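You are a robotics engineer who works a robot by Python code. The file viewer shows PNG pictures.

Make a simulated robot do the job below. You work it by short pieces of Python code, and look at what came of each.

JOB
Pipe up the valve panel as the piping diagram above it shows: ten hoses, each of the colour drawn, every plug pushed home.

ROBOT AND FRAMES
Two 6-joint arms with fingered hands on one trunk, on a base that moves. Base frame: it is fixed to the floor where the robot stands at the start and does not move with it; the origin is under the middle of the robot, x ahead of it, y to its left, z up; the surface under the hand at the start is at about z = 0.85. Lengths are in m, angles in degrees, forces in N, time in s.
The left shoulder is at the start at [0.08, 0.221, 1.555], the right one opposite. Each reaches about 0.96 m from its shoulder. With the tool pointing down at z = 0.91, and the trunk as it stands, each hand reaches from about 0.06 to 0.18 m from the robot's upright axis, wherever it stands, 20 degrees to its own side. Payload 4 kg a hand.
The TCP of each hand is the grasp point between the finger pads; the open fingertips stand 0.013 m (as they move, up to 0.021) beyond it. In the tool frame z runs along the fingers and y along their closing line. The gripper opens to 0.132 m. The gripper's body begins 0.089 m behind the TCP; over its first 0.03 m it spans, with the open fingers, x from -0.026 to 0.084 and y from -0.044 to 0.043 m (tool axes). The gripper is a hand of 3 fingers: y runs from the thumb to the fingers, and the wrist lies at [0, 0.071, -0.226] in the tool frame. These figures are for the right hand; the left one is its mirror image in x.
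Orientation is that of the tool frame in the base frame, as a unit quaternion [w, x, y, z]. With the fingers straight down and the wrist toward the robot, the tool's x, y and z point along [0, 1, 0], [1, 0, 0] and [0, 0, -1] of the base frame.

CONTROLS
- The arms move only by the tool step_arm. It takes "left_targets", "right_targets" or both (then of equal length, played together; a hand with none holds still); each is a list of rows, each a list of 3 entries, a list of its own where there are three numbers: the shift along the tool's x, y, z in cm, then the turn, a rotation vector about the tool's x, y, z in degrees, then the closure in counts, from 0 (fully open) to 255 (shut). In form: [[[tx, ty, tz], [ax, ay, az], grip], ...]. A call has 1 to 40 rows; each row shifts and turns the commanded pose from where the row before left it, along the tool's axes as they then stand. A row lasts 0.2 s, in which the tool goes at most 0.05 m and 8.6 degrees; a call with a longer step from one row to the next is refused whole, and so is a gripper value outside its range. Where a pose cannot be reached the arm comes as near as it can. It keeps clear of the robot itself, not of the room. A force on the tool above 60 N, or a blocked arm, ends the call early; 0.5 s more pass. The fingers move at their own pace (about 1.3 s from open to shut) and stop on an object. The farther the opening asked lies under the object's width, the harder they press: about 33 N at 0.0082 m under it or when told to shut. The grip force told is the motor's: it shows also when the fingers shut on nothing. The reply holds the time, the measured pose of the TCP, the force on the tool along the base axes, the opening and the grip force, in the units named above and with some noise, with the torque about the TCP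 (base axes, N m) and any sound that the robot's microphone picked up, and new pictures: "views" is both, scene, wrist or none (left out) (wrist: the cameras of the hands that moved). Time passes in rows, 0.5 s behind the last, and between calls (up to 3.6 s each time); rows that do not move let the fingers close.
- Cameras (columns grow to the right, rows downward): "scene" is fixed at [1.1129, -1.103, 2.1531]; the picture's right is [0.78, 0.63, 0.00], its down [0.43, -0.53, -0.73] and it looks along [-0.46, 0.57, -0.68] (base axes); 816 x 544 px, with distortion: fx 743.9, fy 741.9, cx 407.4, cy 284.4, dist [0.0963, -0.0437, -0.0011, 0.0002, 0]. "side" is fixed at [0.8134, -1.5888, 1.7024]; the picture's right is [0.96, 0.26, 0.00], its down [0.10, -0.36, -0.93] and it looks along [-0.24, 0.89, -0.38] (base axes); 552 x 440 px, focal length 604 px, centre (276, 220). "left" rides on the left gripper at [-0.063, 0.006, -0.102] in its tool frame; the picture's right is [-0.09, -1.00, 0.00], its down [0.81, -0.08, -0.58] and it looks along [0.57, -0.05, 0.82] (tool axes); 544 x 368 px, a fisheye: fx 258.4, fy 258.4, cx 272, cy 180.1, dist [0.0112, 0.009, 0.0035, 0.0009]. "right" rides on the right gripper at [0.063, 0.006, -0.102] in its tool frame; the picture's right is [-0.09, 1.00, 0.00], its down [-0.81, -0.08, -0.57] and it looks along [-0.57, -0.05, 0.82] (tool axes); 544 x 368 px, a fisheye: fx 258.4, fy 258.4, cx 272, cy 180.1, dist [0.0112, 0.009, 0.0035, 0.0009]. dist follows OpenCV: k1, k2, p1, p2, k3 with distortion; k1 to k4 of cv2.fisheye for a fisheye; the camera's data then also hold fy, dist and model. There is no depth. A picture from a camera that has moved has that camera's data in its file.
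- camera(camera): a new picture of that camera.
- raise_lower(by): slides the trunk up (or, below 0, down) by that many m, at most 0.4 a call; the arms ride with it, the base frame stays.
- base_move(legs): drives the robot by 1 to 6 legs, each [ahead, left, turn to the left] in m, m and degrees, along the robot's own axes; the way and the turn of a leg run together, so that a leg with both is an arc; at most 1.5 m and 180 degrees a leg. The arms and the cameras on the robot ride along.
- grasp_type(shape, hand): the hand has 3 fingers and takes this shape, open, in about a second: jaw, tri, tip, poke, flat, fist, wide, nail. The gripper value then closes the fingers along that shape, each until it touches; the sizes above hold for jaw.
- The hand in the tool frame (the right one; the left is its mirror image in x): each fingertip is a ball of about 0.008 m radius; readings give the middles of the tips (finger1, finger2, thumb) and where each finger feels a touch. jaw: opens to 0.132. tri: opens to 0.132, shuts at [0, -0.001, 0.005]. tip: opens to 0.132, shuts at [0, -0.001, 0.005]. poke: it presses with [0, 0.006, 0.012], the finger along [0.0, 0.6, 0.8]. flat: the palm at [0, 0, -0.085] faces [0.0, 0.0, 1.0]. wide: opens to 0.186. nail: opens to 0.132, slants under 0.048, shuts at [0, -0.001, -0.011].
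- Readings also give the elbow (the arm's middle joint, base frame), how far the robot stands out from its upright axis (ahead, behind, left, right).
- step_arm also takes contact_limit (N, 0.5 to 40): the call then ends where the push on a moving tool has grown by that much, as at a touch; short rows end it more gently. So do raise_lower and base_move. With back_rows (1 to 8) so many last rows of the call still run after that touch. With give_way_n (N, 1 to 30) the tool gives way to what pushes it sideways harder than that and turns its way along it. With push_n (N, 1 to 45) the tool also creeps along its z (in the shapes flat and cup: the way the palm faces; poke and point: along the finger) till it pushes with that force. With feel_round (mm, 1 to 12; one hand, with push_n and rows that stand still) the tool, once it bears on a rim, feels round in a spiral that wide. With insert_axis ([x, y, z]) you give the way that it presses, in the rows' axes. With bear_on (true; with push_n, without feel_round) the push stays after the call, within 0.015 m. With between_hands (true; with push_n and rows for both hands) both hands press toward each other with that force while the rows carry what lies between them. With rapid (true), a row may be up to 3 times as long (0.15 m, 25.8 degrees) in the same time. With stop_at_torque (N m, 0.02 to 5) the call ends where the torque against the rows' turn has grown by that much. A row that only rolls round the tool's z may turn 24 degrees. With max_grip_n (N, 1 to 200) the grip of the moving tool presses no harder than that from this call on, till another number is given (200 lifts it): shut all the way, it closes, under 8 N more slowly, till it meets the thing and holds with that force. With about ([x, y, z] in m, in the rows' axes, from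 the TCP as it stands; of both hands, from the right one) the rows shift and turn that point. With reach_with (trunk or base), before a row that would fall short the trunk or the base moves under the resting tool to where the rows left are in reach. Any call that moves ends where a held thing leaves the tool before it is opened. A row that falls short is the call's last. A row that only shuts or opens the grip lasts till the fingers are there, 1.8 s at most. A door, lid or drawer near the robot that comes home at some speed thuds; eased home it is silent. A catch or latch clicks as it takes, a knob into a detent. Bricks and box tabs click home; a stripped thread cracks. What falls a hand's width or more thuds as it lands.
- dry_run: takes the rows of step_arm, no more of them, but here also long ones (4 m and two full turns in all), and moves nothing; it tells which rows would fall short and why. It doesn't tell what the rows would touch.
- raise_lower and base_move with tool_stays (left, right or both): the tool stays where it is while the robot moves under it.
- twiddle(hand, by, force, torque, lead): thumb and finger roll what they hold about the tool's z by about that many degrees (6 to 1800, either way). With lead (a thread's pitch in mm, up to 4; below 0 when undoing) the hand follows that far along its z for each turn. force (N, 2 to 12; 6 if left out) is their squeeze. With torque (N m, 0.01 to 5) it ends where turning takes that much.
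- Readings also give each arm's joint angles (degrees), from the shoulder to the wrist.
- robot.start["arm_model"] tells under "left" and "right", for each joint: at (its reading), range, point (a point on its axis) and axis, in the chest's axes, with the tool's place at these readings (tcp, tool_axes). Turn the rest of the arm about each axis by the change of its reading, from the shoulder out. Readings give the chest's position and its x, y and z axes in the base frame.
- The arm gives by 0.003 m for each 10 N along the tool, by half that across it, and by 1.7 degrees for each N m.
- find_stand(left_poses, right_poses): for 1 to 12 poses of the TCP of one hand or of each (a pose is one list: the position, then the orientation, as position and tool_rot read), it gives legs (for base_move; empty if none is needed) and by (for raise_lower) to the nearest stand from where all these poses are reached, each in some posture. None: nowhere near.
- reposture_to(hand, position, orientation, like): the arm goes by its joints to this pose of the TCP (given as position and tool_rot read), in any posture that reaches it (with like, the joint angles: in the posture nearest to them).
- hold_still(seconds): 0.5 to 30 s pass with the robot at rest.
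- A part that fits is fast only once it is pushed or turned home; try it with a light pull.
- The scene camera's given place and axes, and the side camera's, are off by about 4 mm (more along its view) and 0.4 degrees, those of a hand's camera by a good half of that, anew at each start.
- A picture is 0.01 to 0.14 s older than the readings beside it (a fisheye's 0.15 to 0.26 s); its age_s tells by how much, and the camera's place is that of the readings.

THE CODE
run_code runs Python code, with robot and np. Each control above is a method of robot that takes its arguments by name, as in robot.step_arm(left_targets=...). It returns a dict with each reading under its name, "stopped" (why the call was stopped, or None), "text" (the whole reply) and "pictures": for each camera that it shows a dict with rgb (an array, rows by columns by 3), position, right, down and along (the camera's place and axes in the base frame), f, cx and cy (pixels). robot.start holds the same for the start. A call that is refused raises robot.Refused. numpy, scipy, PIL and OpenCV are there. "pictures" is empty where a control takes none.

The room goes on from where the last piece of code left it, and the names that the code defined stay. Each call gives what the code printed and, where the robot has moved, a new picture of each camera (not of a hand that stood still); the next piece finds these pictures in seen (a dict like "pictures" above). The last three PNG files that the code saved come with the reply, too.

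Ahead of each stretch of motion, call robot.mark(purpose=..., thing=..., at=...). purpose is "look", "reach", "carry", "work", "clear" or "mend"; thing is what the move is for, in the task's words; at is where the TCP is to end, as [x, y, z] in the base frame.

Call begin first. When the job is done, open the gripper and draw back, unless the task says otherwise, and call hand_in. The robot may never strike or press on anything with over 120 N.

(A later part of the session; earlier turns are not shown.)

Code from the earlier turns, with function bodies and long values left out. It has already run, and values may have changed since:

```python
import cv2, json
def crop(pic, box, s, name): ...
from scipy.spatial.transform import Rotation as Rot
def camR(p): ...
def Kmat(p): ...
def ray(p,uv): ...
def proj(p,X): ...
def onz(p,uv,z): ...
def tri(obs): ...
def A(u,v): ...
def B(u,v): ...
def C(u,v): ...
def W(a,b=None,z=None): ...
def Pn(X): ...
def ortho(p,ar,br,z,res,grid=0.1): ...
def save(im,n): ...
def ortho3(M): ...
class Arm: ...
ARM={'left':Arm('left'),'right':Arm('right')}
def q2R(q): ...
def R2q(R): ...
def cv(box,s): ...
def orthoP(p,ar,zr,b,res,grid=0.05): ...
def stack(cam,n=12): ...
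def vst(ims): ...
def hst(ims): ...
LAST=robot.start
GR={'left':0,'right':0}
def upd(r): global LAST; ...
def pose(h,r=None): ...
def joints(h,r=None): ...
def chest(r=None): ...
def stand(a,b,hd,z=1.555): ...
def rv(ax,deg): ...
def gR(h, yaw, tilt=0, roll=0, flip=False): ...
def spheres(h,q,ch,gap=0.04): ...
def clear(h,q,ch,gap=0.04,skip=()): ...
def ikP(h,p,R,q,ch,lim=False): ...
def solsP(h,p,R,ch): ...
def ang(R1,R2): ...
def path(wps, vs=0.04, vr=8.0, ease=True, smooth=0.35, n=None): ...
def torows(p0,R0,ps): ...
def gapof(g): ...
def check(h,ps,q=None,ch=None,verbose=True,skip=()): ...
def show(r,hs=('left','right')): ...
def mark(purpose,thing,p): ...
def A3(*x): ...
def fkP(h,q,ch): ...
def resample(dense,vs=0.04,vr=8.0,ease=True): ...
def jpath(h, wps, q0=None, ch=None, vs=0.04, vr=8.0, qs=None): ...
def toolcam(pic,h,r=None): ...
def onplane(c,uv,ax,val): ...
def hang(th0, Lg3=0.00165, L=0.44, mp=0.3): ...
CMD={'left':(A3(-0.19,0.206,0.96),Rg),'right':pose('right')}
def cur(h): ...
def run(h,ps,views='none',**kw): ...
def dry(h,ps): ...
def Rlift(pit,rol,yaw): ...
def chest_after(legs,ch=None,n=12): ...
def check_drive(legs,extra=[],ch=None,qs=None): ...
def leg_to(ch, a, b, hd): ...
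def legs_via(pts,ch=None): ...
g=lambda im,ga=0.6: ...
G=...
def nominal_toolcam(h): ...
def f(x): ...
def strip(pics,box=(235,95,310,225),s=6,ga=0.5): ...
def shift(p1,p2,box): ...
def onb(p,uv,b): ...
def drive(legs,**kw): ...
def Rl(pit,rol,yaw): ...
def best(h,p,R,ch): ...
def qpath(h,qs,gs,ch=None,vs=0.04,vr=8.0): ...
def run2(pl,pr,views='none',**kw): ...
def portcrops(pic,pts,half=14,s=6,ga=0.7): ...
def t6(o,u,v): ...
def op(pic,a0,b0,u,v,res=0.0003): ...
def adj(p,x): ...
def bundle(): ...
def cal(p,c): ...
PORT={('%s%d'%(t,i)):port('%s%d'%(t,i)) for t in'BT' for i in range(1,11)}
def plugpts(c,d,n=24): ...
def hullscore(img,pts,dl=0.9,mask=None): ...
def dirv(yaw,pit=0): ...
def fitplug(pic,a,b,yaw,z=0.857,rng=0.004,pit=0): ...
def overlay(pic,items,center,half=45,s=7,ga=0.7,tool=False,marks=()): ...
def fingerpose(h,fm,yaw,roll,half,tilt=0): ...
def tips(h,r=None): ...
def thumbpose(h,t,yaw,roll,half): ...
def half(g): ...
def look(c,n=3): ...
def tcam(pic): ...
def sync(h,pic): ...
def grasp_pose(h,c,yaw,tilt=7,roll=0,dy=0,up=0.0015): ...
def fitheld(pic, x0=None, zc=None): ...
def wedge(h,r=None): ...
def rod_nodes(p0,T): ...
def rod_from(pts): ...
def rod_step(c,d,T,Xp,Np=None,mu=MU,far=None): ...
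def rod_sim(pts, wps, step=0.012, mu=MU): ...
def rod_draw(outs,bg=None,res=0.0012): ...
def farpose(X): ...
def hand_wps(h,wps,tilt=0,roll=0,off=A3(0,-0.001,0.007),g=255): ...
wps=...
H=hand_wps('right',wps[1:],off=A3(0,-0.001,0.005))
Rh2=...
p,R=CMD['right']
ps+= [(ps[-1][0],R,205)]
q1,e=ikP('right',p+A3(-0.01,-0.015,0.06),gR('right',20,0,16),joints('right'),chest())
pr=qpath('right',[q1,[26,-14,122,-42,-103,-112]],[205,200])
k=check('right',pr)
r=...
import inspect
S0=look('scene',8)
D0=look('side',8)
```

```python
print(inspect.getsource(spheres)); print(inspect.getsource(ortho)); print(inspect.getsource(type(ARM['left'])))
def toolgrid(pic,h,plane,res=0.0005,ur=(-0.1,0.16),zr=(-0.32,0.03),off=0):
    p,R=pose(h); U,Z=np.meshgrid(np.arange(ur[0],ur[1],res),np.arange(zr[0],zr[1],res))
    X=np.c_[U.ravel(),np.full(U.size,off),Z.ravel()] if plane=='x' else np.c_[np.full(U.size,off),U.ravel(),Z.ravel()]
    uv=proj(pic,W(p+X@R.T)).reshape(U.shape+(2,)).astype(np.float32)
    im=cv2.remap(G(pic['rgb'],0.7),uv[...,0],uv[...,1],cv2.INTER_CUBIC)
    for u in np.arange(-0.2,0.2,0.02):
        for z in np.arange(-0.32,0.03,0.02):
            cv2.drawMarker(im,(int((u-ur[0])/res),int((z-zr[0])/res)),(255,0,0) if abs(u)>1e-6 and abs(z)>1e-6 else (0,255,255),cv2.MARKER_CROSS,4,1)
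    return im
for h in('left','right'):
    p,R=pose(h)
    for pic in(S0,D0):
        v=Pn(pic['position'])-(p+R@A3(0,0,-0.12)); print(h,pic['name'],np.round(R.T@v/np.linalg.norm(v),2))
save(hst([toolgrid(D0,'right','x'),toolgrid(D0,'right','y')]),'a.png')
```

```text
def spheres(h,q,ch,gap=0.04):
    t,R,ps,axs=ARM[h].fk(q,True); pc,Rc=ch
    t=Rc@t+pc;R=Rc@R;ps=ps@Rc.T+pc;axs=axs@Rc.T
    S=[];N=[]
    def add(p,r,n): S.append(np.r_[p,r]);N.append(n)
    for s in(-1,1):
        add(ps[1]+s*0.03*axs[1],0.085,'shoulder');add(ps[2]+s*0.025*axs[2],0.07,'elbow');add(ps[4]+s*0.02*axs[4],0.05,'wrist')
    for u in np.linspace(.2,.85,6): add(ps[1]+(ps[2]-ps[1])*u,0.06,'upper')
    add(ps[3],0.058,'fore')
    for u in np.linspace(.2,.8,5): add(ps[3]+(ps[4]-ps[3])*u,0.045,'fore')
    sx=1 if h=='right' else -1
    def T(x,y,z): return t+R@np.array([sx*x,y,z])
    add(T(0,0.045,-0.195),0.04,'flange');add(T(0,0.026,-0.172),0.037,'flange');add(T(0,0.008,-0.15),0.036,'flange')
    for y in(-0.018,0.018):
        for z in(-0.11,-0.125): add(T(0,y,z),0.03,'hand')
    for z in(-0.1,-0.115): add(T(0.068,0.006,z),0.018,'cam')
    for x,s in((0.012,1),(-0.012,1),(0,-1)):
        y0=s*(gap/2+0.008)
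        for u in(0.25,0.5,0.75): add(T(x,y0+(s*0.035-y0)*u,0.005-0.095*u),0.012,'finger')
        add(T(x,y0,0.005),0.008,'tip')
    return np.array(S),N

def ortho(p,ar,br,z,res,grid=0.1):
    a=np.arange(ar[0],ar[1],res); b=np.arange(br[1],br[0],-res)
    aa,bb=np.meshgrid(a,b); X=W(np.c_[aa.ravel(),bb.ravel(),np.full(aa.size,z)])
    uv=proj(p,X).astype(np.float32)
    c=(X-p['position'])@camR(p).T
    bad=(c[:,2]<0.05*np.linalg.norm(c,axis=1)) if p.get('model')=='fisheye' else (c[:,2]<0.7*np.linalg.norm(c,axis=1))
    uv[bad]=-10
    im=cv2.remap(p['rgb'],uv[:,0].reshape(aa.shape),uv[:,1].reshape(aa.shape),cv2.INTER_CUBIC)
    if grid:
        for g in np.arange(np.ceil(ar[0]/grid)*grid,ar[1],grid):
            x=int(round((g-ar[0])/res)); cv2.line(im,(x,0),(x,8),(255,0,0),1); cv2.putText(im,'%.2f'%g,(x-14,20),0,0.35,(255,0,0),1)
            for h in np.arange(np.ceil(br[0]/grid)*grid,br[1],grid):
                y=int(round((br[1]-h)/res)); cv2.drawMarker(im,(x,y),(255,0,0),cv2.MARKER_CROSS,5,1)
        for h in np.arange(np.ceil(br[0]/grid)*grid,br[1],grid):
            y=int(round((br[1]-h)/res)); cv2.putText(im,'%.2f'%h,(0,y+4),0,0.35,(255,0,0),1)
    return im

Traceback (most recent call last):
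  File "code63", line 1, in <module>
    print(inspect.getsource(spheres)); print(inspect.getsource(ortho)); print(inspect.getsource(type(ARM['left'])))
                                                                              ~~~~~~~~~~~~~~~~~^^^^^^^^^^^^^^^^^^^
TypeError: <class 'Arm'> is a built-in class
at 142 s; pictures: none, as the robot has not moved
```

```python
def toolgrid(pic,h,plane,res=0.0005,ur=(-0.1,0.16),zr=(-0.32,0.03),off=0):
    p,R=pose(h); U,Z=np.meshgrid(np.arange(ur[0],ur[1],res),np.arange(zr[0],zr[1],res))
    X=np.c_[U.ravel(),np.full(U.size,off),Z.ravel()] if plane=='x' else np.c_[np.full(U.size,off),U.ravel(),Z.ravel()]
    uv=proj(pic,W(p+X@R.T)).reshape(U.shape+(2,)).astype(np.float32)
    im=cv2.remap(G(pic['rgb'],0.7),uv[...,0],uv[...,1],cv2.INTER_CUBIC)
    for u in np.arange(-0.2,0.2,0.02):
        for z in np.arange(-0.32,0.03,0.02):
            cv2.drawMarker(im,(int((u-ur[0])/res),int((z-zr[0])/res)),(255,0,0) if abs(u)>1e-6 and abs(z)>1e-6 else (0,255,255),cv2.MARKER_CROSS,4,1)
    return im
for h in('left','right'):
    p,R=pose(h)
    for pic in(S0,D0):
        v=Pn(pic['position'])-(p+R@A3(0,0,-0.12)); print(h,pic['name'],np.round(R.T@v/np.linalg.norm(v),2))
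save(hst([toolgrid(D0,'right','x'),toolgrid(D0,'right','y')]),'a.png')
print(robot.start['arm_model']['right'])
```

```text
left scene [-0.34  0.76 -0.55]
left side [-0.64  0.73 -0.25]
right scene [ 0.04 -0.52 -0.86]
right side [ 0.5  -0.74 -0.46]
{'at': [17.75, 37.39, 0.0, 40.28, -12.53, -115.66, -19.29], 'range': [[-107.0, 107.0], [-66.0, 124.0], [0.0, 0.0], [2.0, 147.0], [-164.0, 164.0], [-115.0, 115.0], [-172.0, 172.0]], 'point': [[0.075, -0.2196, 0.1041], [0.0754, -0.2196, 0.0005], [0.1407, -0.2405, -0.0886], [0.3218, -0.2985, -0.2736], [0.4161, -0.3286, -0.3337], [0.6326, -0.3979, -0.3826], [0.5879, -0.398, -0.4365]], 'axis': [[0.003, -0.0008, -1.0], [-0.3048, -0.9524, -0.0002], [0.0, 0.0, 0.0], [-0.3048, -0.9524, -0.0002], [0.9311, -0.298, -0.2105], [-0.2541, -0.9437, 0.2119], [-0.6391, -0.0006, -0.7691]], 'slides': [False, False, False, False, False, False, False], 'tcp': [0.563, -0.3981, -0.6086], 'tool_axes': [[0.0001, 1.0, -0.0008], [1.0, -0.0001, 0.0048], [0.0048, -0.0008, -1.0]]}
at 142 s; pictures: a.png
```

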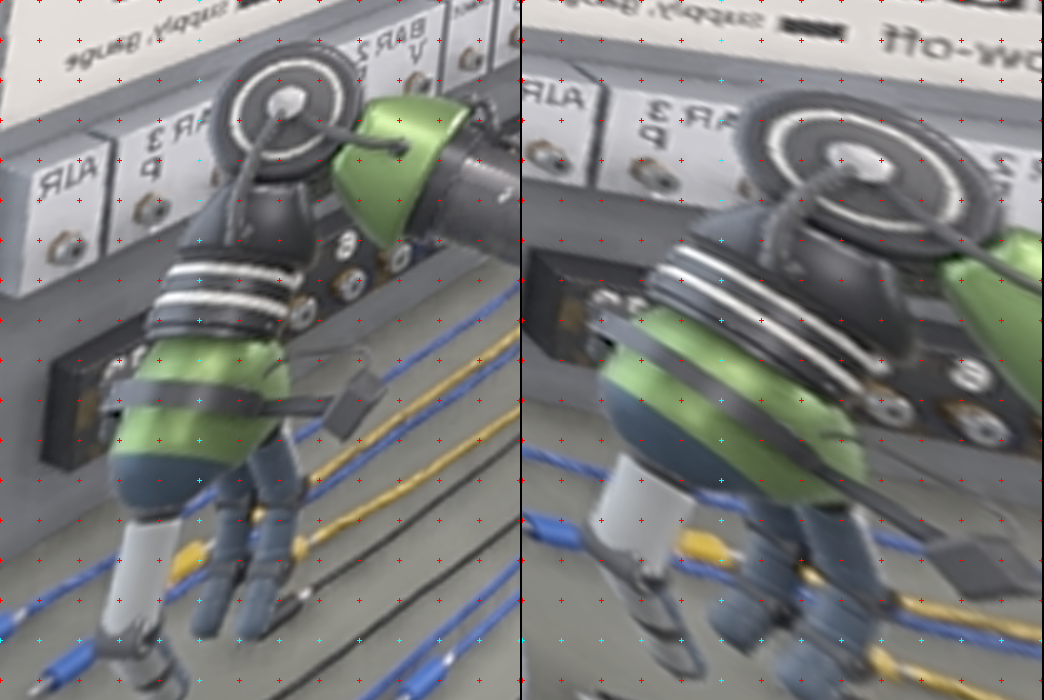

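```python
def insR(h,tilt,lean,yaw=89.5): # lean>0: toward the thumb side
    return gR(h,yaw,tilt,lean if h=='right' else -lean)
def mg(h,p,R,ch):
    q=best(h,p,R,ch); return -99 if q is None else int(ARM[h].margin(q))
for cb,cz in((-0.637,1.555),(-0.637,1.585),(-0.70,1.555),(-0.70,1.585),(-0.76,1.555),(-0.637,1.42),(-0.70,1.42)):
    ch=stand(-0.005,cb,90.6,cz); print('chest',cb,cz)
    for row,tl,leans in(('T',5,(0,15,30)),('B',8,(0,25))):
        for ln in leans:
            print('  left',row,ln,[mg('left',PORT[row+str(k)]+A3(0,-0.04,0),insR('left',tl,ln),ch) for k in range(1,11)])
    P_={'L4l':(-0.32,-0.16,172),'L4r':(0.168,-0.157,4),'L3r':(0.281,-0.123,0),'L1r':(0.289,-0.06,0),'L2r':(0.199,-0.106,0),'L5l':(-0.287,-0.2,180),'L9l':(-0.286,-0.32,180),'L10l':(-0.24,-0.357,180),'Kl':(-0.165,-0.275,180)}
    print('  left picks',{k:mg('left',A3(v[0],v[1],0.862),gR('left',v[2],3),ch) for k,v in P_.items()})
```

```text
chest -0.637 1.555
  left T 0 [8, 4, 1, -1, -3, -4, -3, -1, 8, -99]
  left T 15 [8, 5, 2, 0, 0, 0, 0, 1, 5, 13]
  left T 30 [7, 6, 5, 4, 4, 4, 5, 7, 10, 14]
  left B 0 [24, 21, 18, 16, 15, 15, 17, -99, -99, -99]
  left B 25 [29, 28, 27, 26, 25, 25, 26, 27, 30, 29]
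  left picks {'L4l': 2, 'L4r': 41, 'L3r': -99, 'L1r': -99, 'L2r': -99, 'L5l': -2, 'L9l': -5, 'L10l': -5, 'Kl': -5}
chest -0.637 1.585
  left T 0 [12, 8, 4, 2, 0, 0, 0, 3, -99, -99]
  left T 15 [12, 9, 7, 5, 3, 3, 3, 5, 10, -99]
  left T 30 [12, 11, 9, 9, 8, 8, 9, 11, 14, 20]
  left B 0 [28, 25, 23, 21, 20, 21, 22, -99, -99, -99]
  left B 25 [35, 33, 32, 31, 31, 31, 31, 33, 34, -99]
  left picks {'L4l': 9, 'L4r': 24, 'L3r': -99, 'L1r': -99, 'L2r': -99, 'L5l': 3, 'L9l': 0, 'L10l': 0, 'Kl': 0}
chest -0.7 1.555
  left T 0 [12, 9, 6, 4, 3, 3, 5, -99, -99, -99]
  left T 15 [12, 9, 7, 6, 5, 5, 7, 10, 16, -99]
  left T 30 [12, 11, 9, 9, 9, 10, 11, 14, 19, 19]
  left B 0 [28, 26, 25, 24, 25, 12, -99, -99, -99, -99]
  left B 25 [34, 33, 32, 31, 31, 32, 34, 29, -99, -99]
  left picks {'L4l': 13, 'L4r': -99, 'L3r': -99, 'L1r': -99, 'L2r': -99, 'L5l': 3, 'L9l': -4, 'L10l': -5, 'Kl': -3}
chest -0.7 1.585
  left T 0 [16, 12, 10, 7, 6, 7, 10, -99, -99, -99]
  left T 15 [16, 13, 11, 10, 9, 10, 11, 16, -99, -99]
  left T 30 [17, 15, 14, 13, 13, 14, 16, 19, 24, -99]
  left B 0 [33, 31, 30, 30, 10, -99, -99, -99, -99, -99]
  left B 25 [39, 38, 37, 37, 38, 39, 29, -99, -99, -99]
  left picks {'L4l': -99, 'L4r': -99, 'L3r': -99, 'L1r': -99, 'L2r': -99, 'L5l': 11, 'L9l': 0, 'L10l': 0, 'Kl': 2}
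chest -0.76 1.555
  left T 0 [17, 15, 12, 11, 12, 16, -99, -99, -99, -99]
  left T 15 [18, 15, 14, 13, 13, 15, 19, -99, -99, -99]
  left T 30 [18, 17, 16, 16, 16, 18, 21, 26, -99, -99]
  left B 0 [33, 27, -99, -99, -99, -99, -99, -99, -99, -99]
  left B 25 [41, 40, 38, 34, 26, -99, -99, -99, -99, -99]
  left picks {'L4l': -99, 'L4r': -99, 'L3r': -99, 'L1r': -99, 'L2r': -99, 'L5l': -99, 'L9l': -2, 'L10l': -4, 'Kl': 1}
chest -0.637 1.42
  left T 0 [-5, -8, -11, -14, -16, -17, -17, -16, -12, -99]
  left T 15 [-9, -12, -14, -16, -17, -17, -16, -15, -11, -6]
  left T 30 [-11, -13, -14, -15, -15, -14, -13, -11, -8, -3]
  left B 0 [7, 4, 2, 0, -1, -2, -2, -1, 0, 7]
  left B 25 [8, 7, 6, 5, 4, 4, 4, 5, 7, 9]
  left picks {'L4l': -21, 'L4r': 43, 'L3r': 35, 'L1r': -99, 'L2r': 47, 'L5l': -25, 'L9l': -27, 'L10l': -27, 'Kl': -28}
chest -0.7 1.42
  left T 0 [-1, -4, -6, -8, -10, -10, -9, -6, -99, -99]
  left T 15 [-4, -6, -8, -10, -10, -10, -9, -6, -1, 11]
  left T 30 [-6, -7, -8, -9, -9, -8, -6, -3, 0, 5]
  left B 0 [11, 9, 7, 5, 4, 4, 5, 8, -99, -99]
  left B 25 [12, 11, 10, 10, 10, 10, 11, 12, 15, 19]
  left picks {'L4l': -16, 'L4r': 47, 'L3r': -99, 'L1r': -99, 'L2r': 39, 'L5l': -22, 'L9l': -27, 'L10l': -28, 'Kl': -26}
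at 142 s; pictures: none, as the robot has not moved
```

```python
ch=chest(); ch2=(ch[0]+A3(0,0,0.03),ch[1])
print(LAST['left_fingertips'],CMD['left'][0],pose('left')[0])
c0=A3(-0.320,-0.160,0.857)
for ro in(0,4,-4):
    R=gR('left',172,6,ro); p=c0-R@A3(0,0,-0.0105)
    w0=(CMD['left'][0]+A3(0,0,0.03),CMD['left'][1],185)
    ps=path([w0,(p+A3(-0.01,-0.02,0.075),R,195),(p+A3(0,0,0.04),R,198),(p,R,200)])
    print(ro,R[:,2]); check('left',ps,ch=ch2)
save(hst([overlay(S0,[(c0,dirv(172))],c0,20,12),overlay(D0,[(c0,dirv(172))],c0,20,12)]),'a.png')
```

```text
[[-0.0116, 0.0266, -0.0104], [0.0116, 0.0258, -0.012], [0.0, -0.0268, -0.0118]] [-0.4014 -0.3525  0.9955] [-0.3978 -0.3505  0.994 ]
0 [-0.1035  0.0145 -0.9945]
left n 13 ikerr 0.0000 margin -5.4@7 [  10.    7.   81.  -28. -120.  -40.] maxstep 13 clear -0.001 wrist-topports@11 end [   7.   24.   40.  -15. -101.  -11.]
4 [-0.1132 -0.0542 -0.9921]
left n 13 ikerr 0.0000 margin -7.2@7 [   9.    8.   78.  -29. -122.  -40.] maxstep 14 clear -0.015 wrist-topports@11 end [   6.   30.   28.  -15. -100.  -10.]
-4 [-0.0939  0.0832 -0.9921]
left n 13 ikerr 0.0000 margin -3.4@7 [  11.    5.   84.  -26. -118.  -39.] maxstep 12 clear 0.014 wrist-topports@11 end [   7.   19.   47.  -14. -101.  -12.]
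at 142 s; pictures: a.png
```

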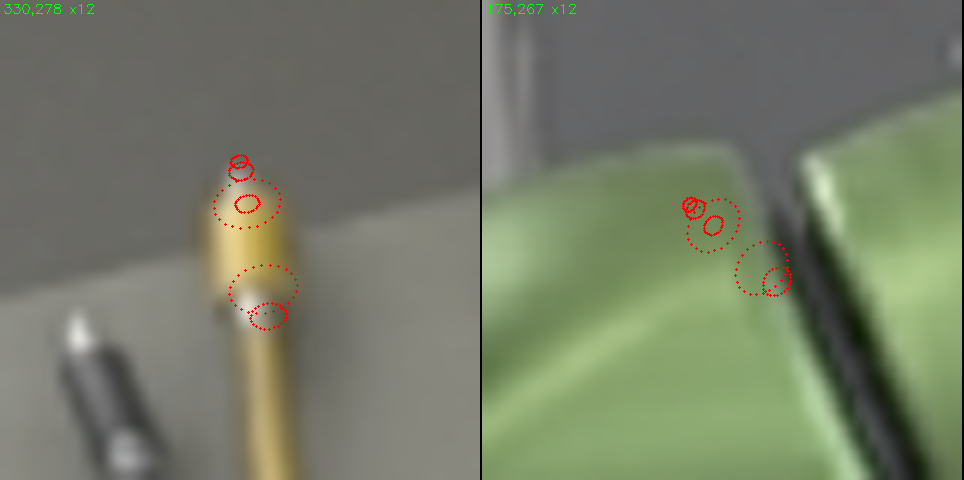

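```python
R=gR('left',174,3,-4); p=c0-R@A3(0,0,-0.0105)
for up in(0.02,0.03,0.04,0.06): print(up,best('left',p+A3(0,0,up),R,ch2))
mark('reach','yellow hose, first plug',p+A3(0,0,0.03))
r=upd(robot.raise_lower(by=0.03))
for h in CMD: CMD[h]=pose(h)
show(r)
qh=best('left',p+A3(0,0,0.03),R,chest())
ps=qpath('left',[qh],[198]); o=check('left',ps); print(np.round([x[0] for x in ps],3))
```

```text
0.02 [   8.7386   17.8456   53.546   -11.6966 -105.7379  -13.8579]
0.03 [   8.7374   16.95     56.6837  -11.8344 -107.9332  -14.3344]
0.04 [   8.7361   16.1756   59.5963  -11.9855 -110.0256  -14.7998]
0.06 [   8.7336   14.9236   64.8879  -12.3281 -113.9752  -15.7146]
left p [-0.3991 -0.3504  1.0242] F [ 0.7864  0.6258 -0.8   ] M [-0.0222 -0.0024 -0.01  ] gap 0.0358 gf 0.1 q [  22.   -14.7  116.7  -41.9  -99.9 -112. ]
right p [ 0.3937 -0.349   1.0599] F [-0.4203 -0.2709  0.1   ] M [-0.0054  0.0084  0.01  ] gap 0.0286 gf 0.1 q [  25.6  -14.7  123.1  -42.4 -103.5 -112. ]
t 143.6 chest [-0.006  -0.6364  1.5849] {'stopped': None}
left n 12 ikerr 0.0000 margin 6.9@11 [   9.   17.   57.  -12. -108.  -14.] maxstep 10 clear 0.017 wrist-topports@11 end [   9.   17.   57.  -12. -108.  -14.]
[[-0.396 -0.34   1.016]
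 [-0.389 -0.318  0.999]
 [-0.38  -0.289  0.978]
 [-0.371 -0.262  0.958]
 [-0.362 -0.237  0.941]
 [-0.354 -0.216  0.925]
 [-0.346 -0.198  0.912]
 [-0.339 -0.183  0.9  ]
 [-0.333 -0.172  0.89 ]
 [-0.326 -0.164  0.882]
 [-0.322 -0.16   0.878]
 [-0.32  -0.159  0.877]]
at 144 s; pictures: scene, right, left, side
```

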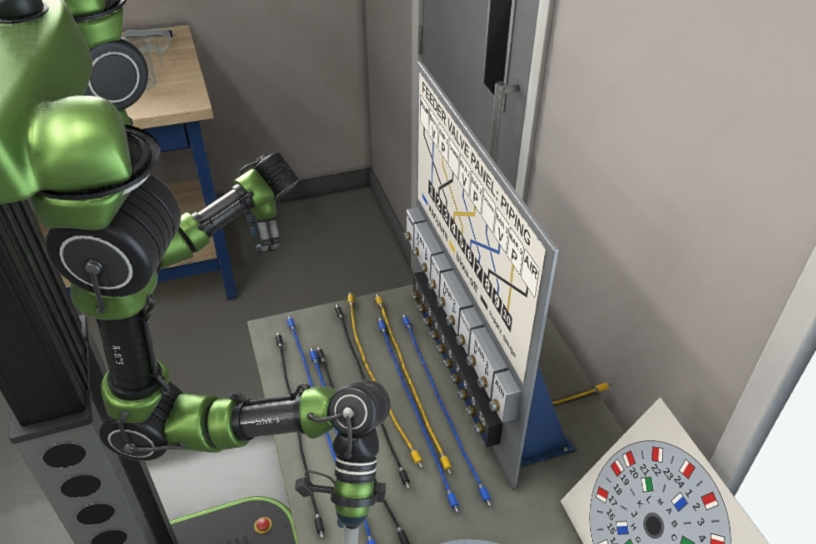

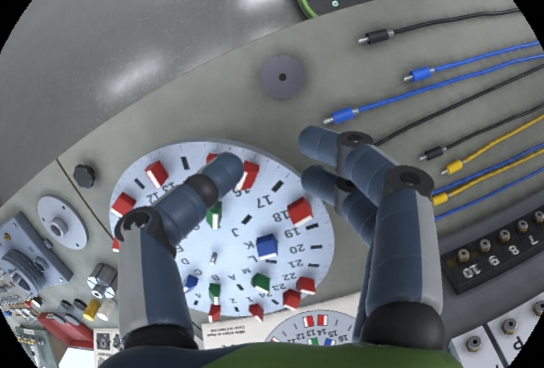

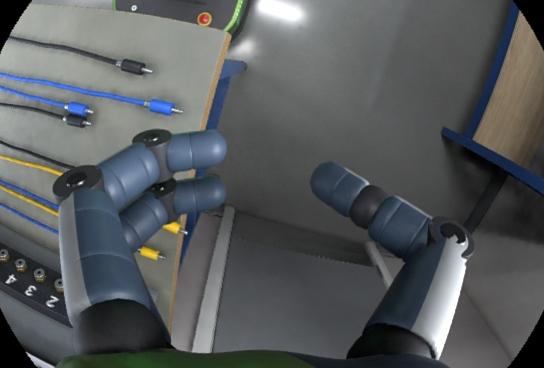

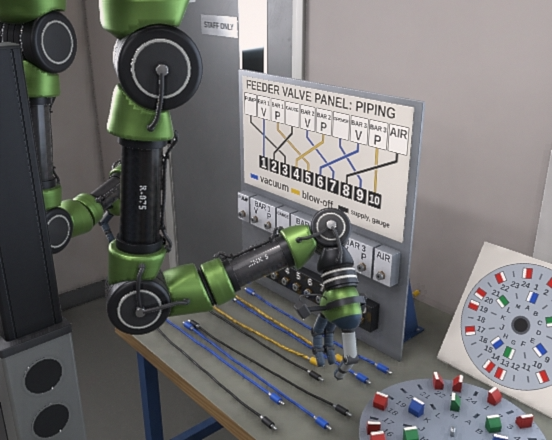

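```python
r=run('left',ps); show(r,['left'])
L=look('left',3); sync('left',L)
c,yw=fitplug(L,-0.320,-0.160,172,rng=0.008); print(c,yw)
save(hst([cv2.resize(G(L['rgb'],0.8),None,fx=1.5,fy=1.5),overlay(L,[(c,dirv(yw))],c,45,6)]),'a.png')
```

```text
left p [-0.3203 -0.1596  0.879 ] F [-0.2335 -0.7453 -1.4   ] M [-0.009  -0.0415  0.02  ] gap 0.0301 gf 0.1 q [   8.8   15.9   58.9  -11.9 -109.   -14.5]
t 146.6 chest [-0.0059 -0.6359  1.5842] {'stopped': None, "left joints allow a turn about the tool's z of": [150.0, -190.0]}
[-0.3179 -0.1609  0.857 ] 169.75156903794277
at 147 s; pictures: scene, left, side, a.png
```

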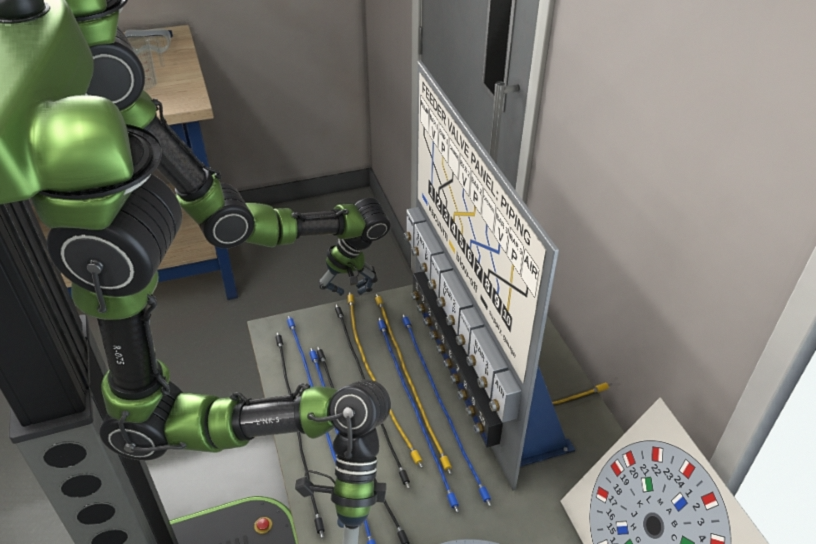

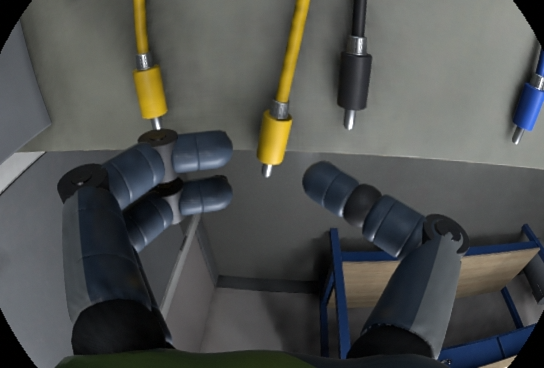

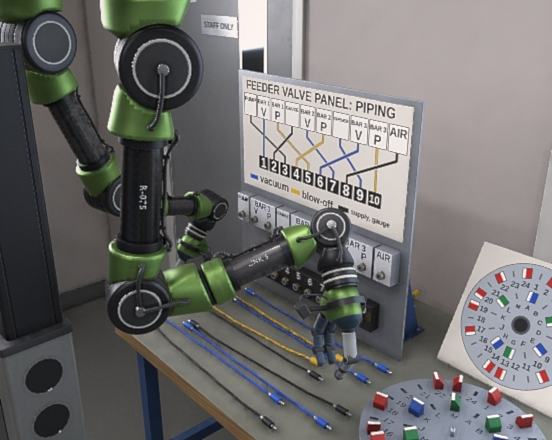

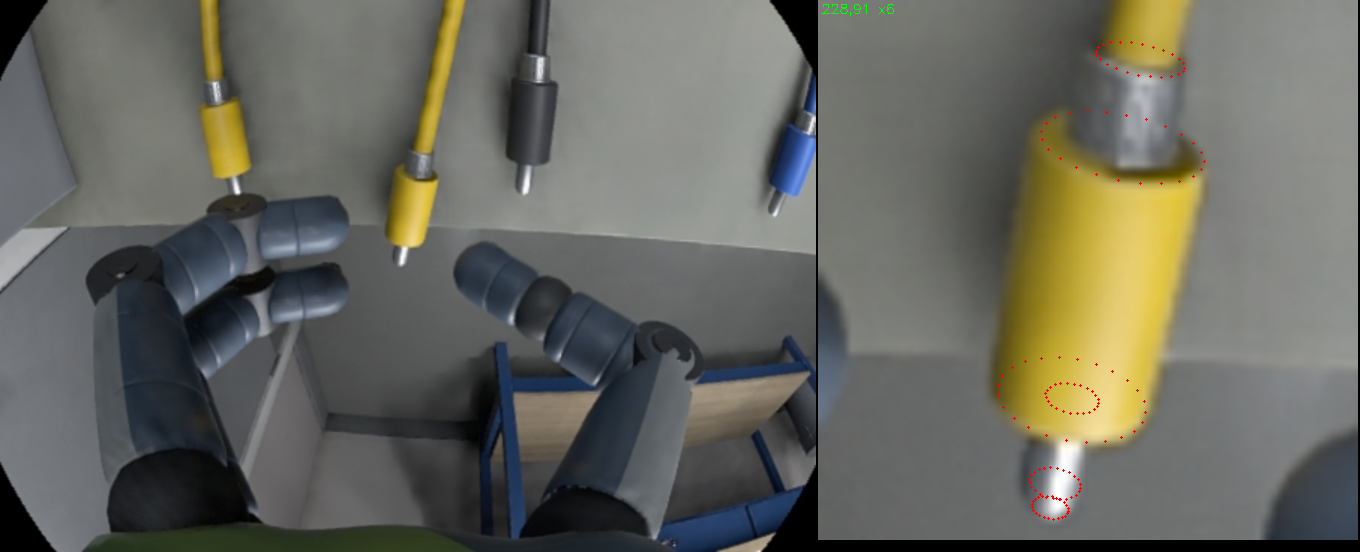

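```python
for ro in(0,-1.5,-3):
    R=gR('left',yw,6,ro); p=c-R@A3(0,-0.0003,-0.011)+A3(0,0,0.004)
    ps=path([cur('left'),(p+A3(0,0,0.012),R,203),(p,R,203)],vs=0.012); check('left',ps)
    S,N=spheres('left',check('left',ps,verbose=False)['Q'][-1],chest()); print([np.round(s,3) for s,n in zip(S,N) if n=='wrist'],p)
print(LAST['left_fingertips'])
```

```text
left n 5 ikerr 0.0000 margin 6.6@0 [   8.   17.   56.  -13. -108.  -14.] maxstep 5 clear 0.001 wrist-topports@3 end [   6.   22.   44.  -16. -103.  -13.]
[array([-0.303, -0.095,  1.079,  0.05 ]), array([-0.264, -0.095,  1.07 ,  0.05 ])] [-0.3189 -0.1604  0.8501]
left n 5 ikerr 0.0000 margin 6.8@0 [   8.   17.   57.  -13. -108.  -14.] maxstep 4 clear 0.006 wrist-topports@3 end [   6.   20.   46.  -15. -103.  -13.]
[array([-0.304, -0.101,  1.081,  0.05 ]), array([-0.265, -0.1  ,  1.071,  0.05 ])] [-0.3189 -0.1601  0.8501]
left n 5 ikerr 0.0000 margin 6.9@0 [   8.   17.   57.  -13. -108.  -14.] maxstep 3 clear 0.011 wrist-topports@2 end [   6.   19.   49.  -15. -102.  -14.]
[array([-0.305, -0.106,  1.083,  0.05 ]), array([-0.266, -0.106,  1.073,  0.05 ])] [-0.3188 -0.1598  0.8501]
[[-0.0113, 0.0237, -0.011], [0.0117, 0.0231, -0.0107], [-0.0003, -0.0237, -0.0115]]
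at 147 s; pictures: none, as the robot has not moved
```

```python
R=gR('left',yw,6,-2.5); p=c-R@A3(0,-0.0003,-0.011)+A3(0,0,0.005)
mark('reach','yellow hose, first plug',p)
ps=path([cur('left'),(p+A3(0,0,0.012),R,201),(p,R,201)],vs=0.012)
r=run('left',ps,contact_limit=6); show(r,['left']); print(tips('left'),wedge('left'))
L=look('left',3); sync('left',L)
c1,yw1=fitplug(L,c[0],c[1],yw); pt,Rt=L['tcp']; print(c1,yw1,'in tool',Rt.T@(c1-pt))
save(hst([cv2.resize(G(L['rgb'],0.8),None,fx=1.5,fy=1.5),overlay(L,[(c1,dirv(yw1))],c1,55,5)]),'a.png')
```

```text
left p [-0.3191 -0.1582  0.85  ] F [-0.3717 -0.7154  0.2   ] M [-0.0138  0.003  -0.03  ] gap 0.0292 gf 0.1 q [   6.6   18.4   49.9  -15.2 -102.6  -14. ]
t 148.4 chest [-0.0058 -0.6357  1.5842] {'stopped': None, 'left_touch': [None, None, [-0.0044, -0.023, -0.0007]], "left joints allow a turn about the tool's z of": [150.0, -190.0]}
[[-0.3023 -0.139   0.862 ]
 [-0.3253 -0.1359  0.8636]
 [-0.322  -0.1823  0.8601]] [None, None, (86, np.float64(-4.1))]
[-0.3163 -0.161   0.857 ] 169.68668820117588 in tool [-0.0006 -0.0013 -0.0067]
at 148 s; pictures: scene, left, side, a.png
```

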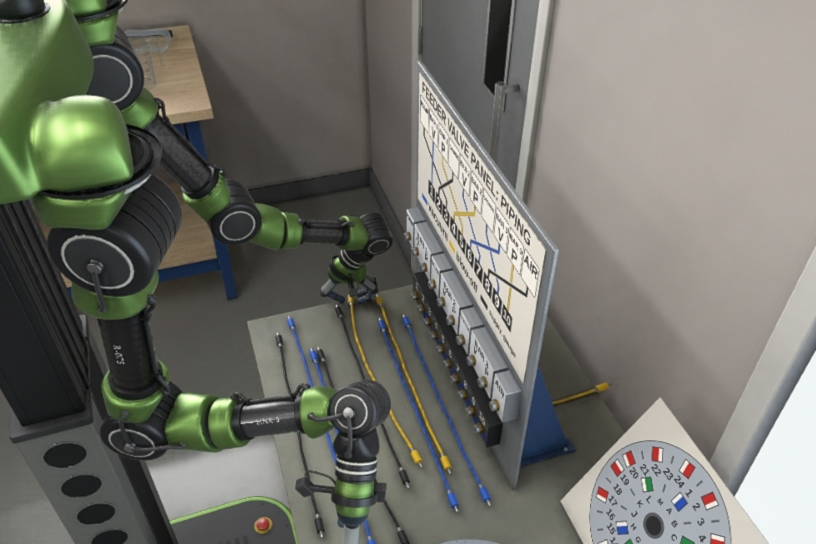

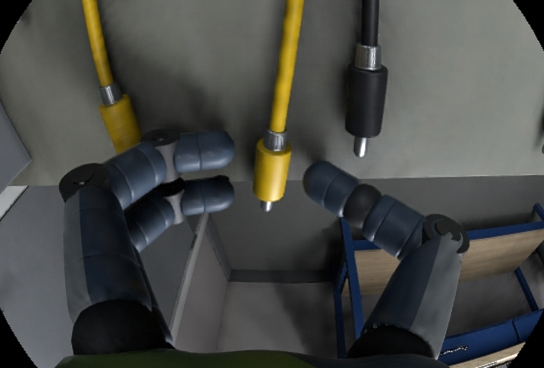

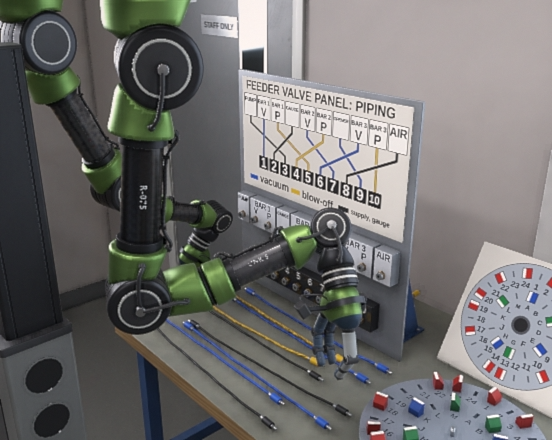

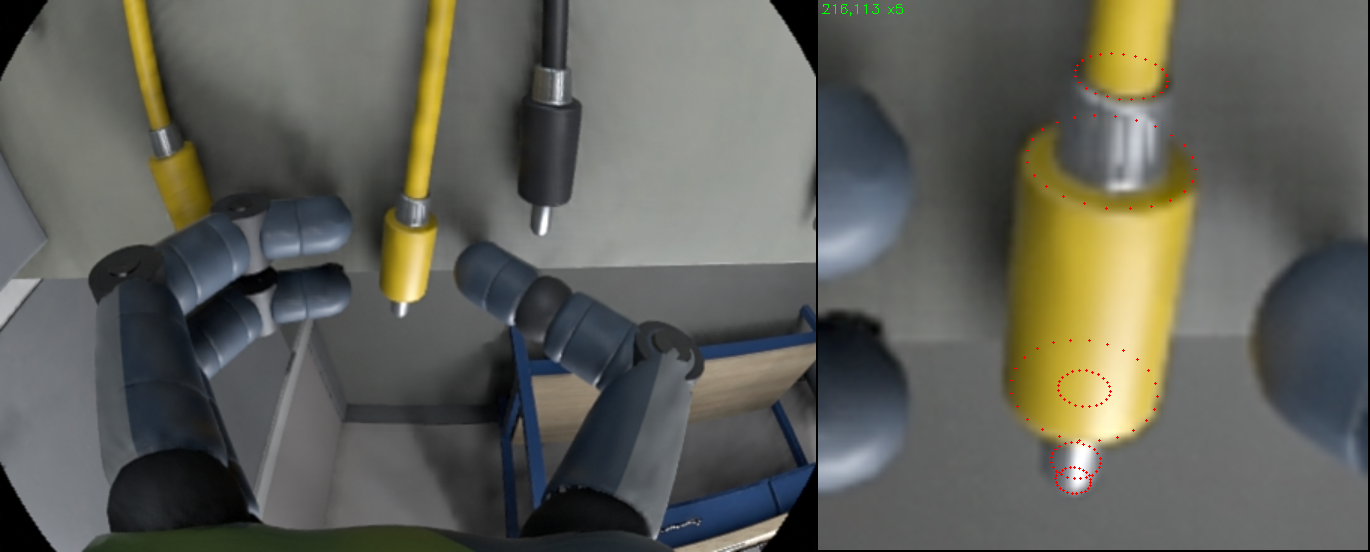

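```python
mark('reach','yellow hose, first plug',CMD['left'][0])
r=upd(robot.step_arm(left_targets=[[[0,0,0],[0,0,0],255]]*4,push_n=3,max_grip_n=8)); GR['left']=255; CMD['left']=pose('left')
show(r,['left']); print(r['left_fingertips'],wedge('left'))
L=look('left',3); sync('left',L)
x,(cc,dd)=fitheld(L,[0,-0.5,-9,0,6]); print(x)
save(hst([cv2.resize(G(L['rgb'],0.8),None,fx=1.5,fy=1.5),overlay(tcam(L),[(cc,dd)],cc,55,5,tool=True)]),'a.png')
```

```text
left p [-0.3184 -0.1595  0.8492] F [-0.1083  0.1681  2.2   ] M [0.0198 0.0247 0.04  ] gap 0.011 gf 8.2 q [   6.7   18.6   49.2  -15.2 -102.1  -13.9]
t 151.4 chest [-0.0054 -0.6362  1.5842] {'stopped': None, 'left_mean force': [0.14, 0.15, 2.96], 'left_touch': [[-0.0109, 0.0074, -0.0123], [0.0101, 0.0073, -0.008], [0.0004, -0.0067, -0.0117]], 'right_mean force': [0.1, -0.07, 0.19], "left joints allow a turn about the tool's z of": [150.0, -190.0]}
[[-0.0115, 0.0133, -0.0113], [0.0122, 0.0125, -0.0102], [0.0001, -0.0126, -0.0125]] [(-10, np.float64(0.6)), (23, np.float64(-2.1)), (8, np.float64(0.3))]
[ -1.108   -0.0749 -10.4601   1.3843   6.0376]
at 151 s; pictures: scene, left, side, a.png
```

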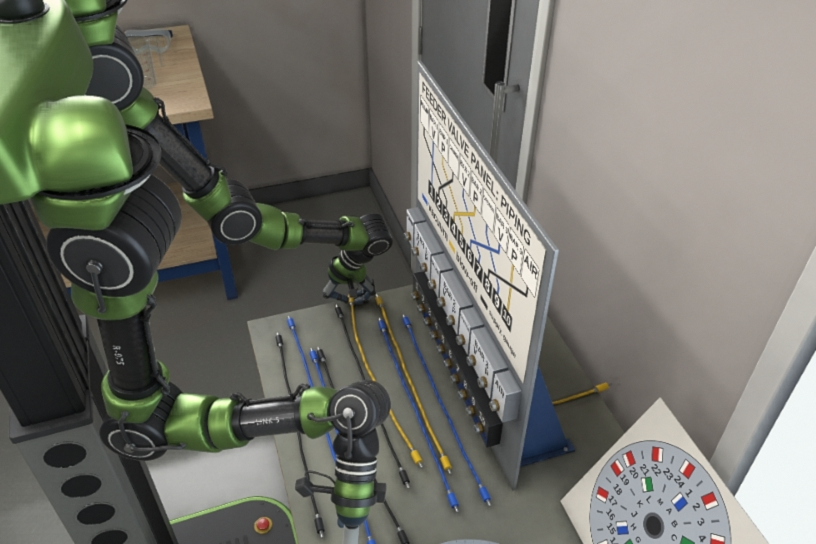

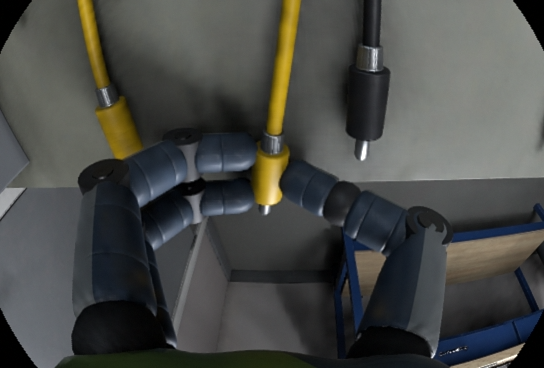

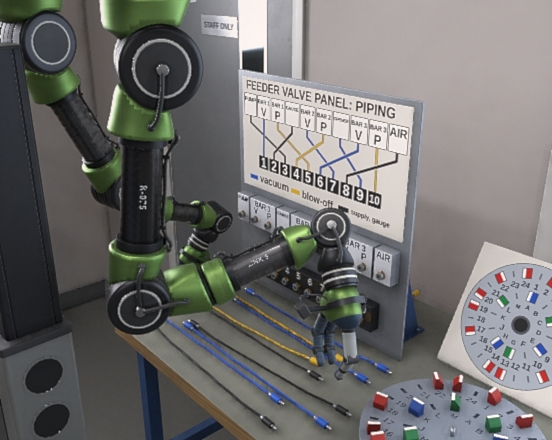

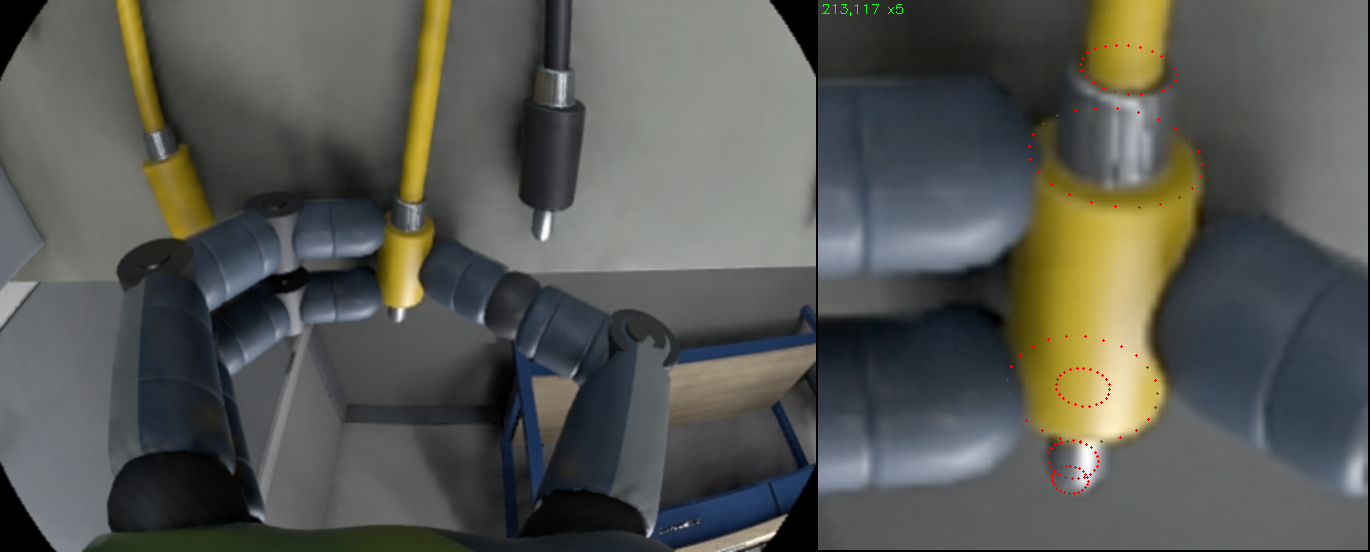

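```python
pts=[A3(-0.316,-0.161,0.857),A3(-0.295,-0.165,0.856),A3(-0.25,-0.174,0.853),A3(-0.18,-0.184,0.853),A3(-0.11,-0.185,0.853),A3(-0.04,-0.179,0.853),A3(0.05,-0.168,0.853),A3(0.13,-0.16,0.855),A3(0.168,-0.157,0.857),A3(0.194,-0.155,0.857)]
T3=PORT['T3']
opts={'A':[(pts[0],170),(A3(-0.316,-0.165,0.885),170),(A3(-0.27,-0.17,0.98),140),(A3(-0.19,-0.14,1.06),105),(T3+A3(0,-0.05,0),89.5),(T3+A3(0,-0.013,0),89.5)]}
for k_,w in opts.items():
    outs,M=rod_sim(pts[1:],w); print(k_,[farpose(o) for o in outs],M)
save(rod_draw(outs,S0),'a.png')
```

```text
A [(array([ 0.164, -0.158,  0.855]), 6), (array([ 0.166, -0.157,  0.855]), 5), (array([ 0.161, -0.156,  0.855]), 17), (array([ 0.16 , -0.156,  0.855]), 17), (array([ 0.159, -0.157,  0.855]), 13)] 0.033748946848828426
at 151 s; pictures: a.png
```

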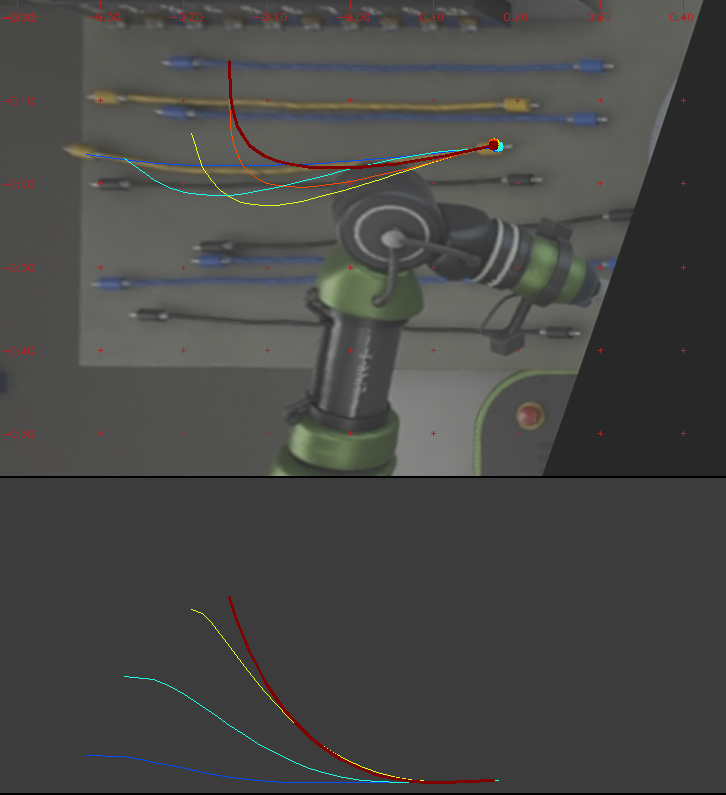

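```python
HELD={}
def hp(h,c,yaw,lean=0,pit=0,held=None,g=255):
    cc,dd=held or HELD[h]; ex=A3(1 if h=='left' else -1,0,0)
    ax=np.cross(dd,ex); Rc=Rot.from_rotvec(ax/max(np.linalg.norm(ax),1e-9)*np.arcsin(min(1,np.linalg.norm(ax)))).as_matrix()
    R=rv(dirv(yaw,pit),lean if h=='right' else -lean)@gR(h,yaw,pit,0)@Rc
    return (np.array(c,float)-R@cc,R,g)
def hd(h,x):
    y,p=np.radians(x[3:5]); sx=1 if h=='left' else -1
    return np.array(x[:3],float)/1000,A3(sx*np.cos(y)*np.cos(p),np.sin(y)*np.cos(p),np.sin(p))
HELD['left']=hd('left',[-1.1,-0.1,-10.5,1.0,6])
ch=chest()
for w in[(A3(-0.316,-0.165,0.88),170,3),(A3(-0.28,-0.17,0.96),140,15),(A3(-0.28,-0.17,0.96),130,20),(A3(-0.25,-0.16,0.98),120,20),(A3(-0.19,-0.14,1.06),100,20),(T3+A3(0,-0.05,0),89.5,20),(T3+A3(0,-0.013,0),89.5,20),(T3+A3(0,-0.013,0),89.5,10)]:
    p,R,_=hp('left',*w); q=best('left',p,R,ch); print(w,np.round(q),clear('left',q,ch,0.012))
```

```text
(array([-0.316, -0.165,  0.88 ]), 170, 3) [   7.   16.   56.  -15. -107.  -14.] (np.float64(0.014934737071189391), 'wrist', 'topports')
(array([-0.28, -0.17,  0.96]), 140, 15) [   4.    1.   91.  -21. -107.  -44.] (np.float64(0.09420789281148702), 'wrist', 'topblk')
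(array([-0.28, -0.17,  0.96]), 130, 20) [   6.   -1.   93.  -19. -100.  -55.] (np.float64(0.10971660826467301), 'wrist', 'topblk')
(array([-0.25, -0.16,  0.98]), 120, 20) [   2.    0.   96.  -20. -101.  -62.] (np.float64(0.09492820375464525), 'finger', 'topports')
(array([-0.19, -0.14,  1.06]), 100, 20) [  -6.    4.  104.  -22. -108.  -78.] (np.float64(0.06814053444650622), 'finger', 'topports')
(array([-0.1445, -0.0907,  1.0741]), 89.5, 20) [ -10.   13.   95.  -21. -106.  -83.] (np.float64(0.021424446387896538), 'finger', 'topports')
(array([-0.1445, -0.0537,  1.0741]), 89.5, 20) [ -10.   19.   87.  -21. -104.  -83.] (np.float64(-0.010318197426422804), 'finger', 'topports')
(array([-0.1445, -0.0537,  1.0741]), 89.5, 10) [ -14.   20.   85.  -32. -106.  -82.] (np.float64(-0.012), 'finger', 'topports')
at 151 s; pictures: none, as the robot has not moved
```

```python
p0,R0=CMD['left']
goal=hp('left',T3+A3(0,-0.055,0),89.5,20)
mark('carry','yellow hose, plug to BAR 1 P',goal[0])
ps=path([cur('left'),(p0+A3(0,-0.003,0.025),R0,255)],vs=0.01,ease=False)
r=run('left',ps); print(r['left_fingertips'],r.get('left_touch'),wedge('left'),r['left_finger_gap'])
L=look('left',3); sync('left',L)
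x,(cc,dd)=fitheld(L,[-1,-0.2,-10.5,1,6]); print(x)
ok=r['left_finger_gap']>0.009 and all(t is not None for t in r['left_touch'])
ps=jpath('left',[cur('left'),hp('left',A3(-0.28,-0.17,0.96),138,15),hp('left',A3(-0.195,-0.14,1.055),102,20),goal],vs=0.03,vr=6)
o=check('left',ps)
if ok and o['margin']>1:
    r=run('left',ps); show(r,['left']); print(r['left_fingertips'],wedge('left'))
    L=look('left',4); sync('left',L)
    x,(cc,dd)=fitheld(L,[-1,-0.2,-10.5,1,6]); print(x)
save(hst([cv2.resize(G(L['rgb'],0.8),None,fx=1.5,fy=1.5),overlay(tcam(L),[(cc,dd)],cc,55,5,tool=True)]),'a.png')
```

```text
[[-0.0115, 0.0133, -0.0113], [0.0122, 0.0125, -0.0102], [0.0001, -0.0126, -0.0125]] [[-0.0112, 0.0064, -0.0116], [0.0107, 0.0075, -0.0097], [0.0002, -0.0075, -0.0112]] [(-2, np.float64(0.3)), (6, np.float64(-1.5)), (14, np.float64(0.1))] 0.0109
[ -1.519   -0.0129 -10.3089   1.2219   6.8784]
left n 17 ikerr 0.0000 margin 6.8@12 [  -4.    4.  103.  -22. -108.  -75.] maxstep 7 clear 0.018 wrist-topports@0 end [ -10.   12.   96.  -21. -107.  -83.]
left p [-0.1411 -0.0947  1.0636] F [ 0.6855 -0.5099 -0.8   ] M [ 0.0301 -0.0282  0.    ] gap 0.0086 gf 8.6 q [ -10.5   11.5   97.4  -21.5 -106.9  -83.6]
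t 156.6 chest [-0.0052 -0.6359  1.5842] {'stopped': None, 'left_touch': [[-0.0108, 0.0061, -0.0049], [0.0098, 0.0063, -0.0062], [0.0001, -0.006, -0.0101]], "left joints allow a turn about the tool's z of": [90.0, -10.0]}
[[-0.0122, 0.0122, -0.0111], [0.0118, 0.0119, -0.0115], [0.0001, -0.0126, -0.0125]] [(45, np.float64(1.4)), (43, np.float64(-2.0)), (20, np.float64(0.0))]
[-5.4414 -0.1738 -9.2145  1.6056 12.7743]
at 157 s; pictures: scene, left, side, a.png
```

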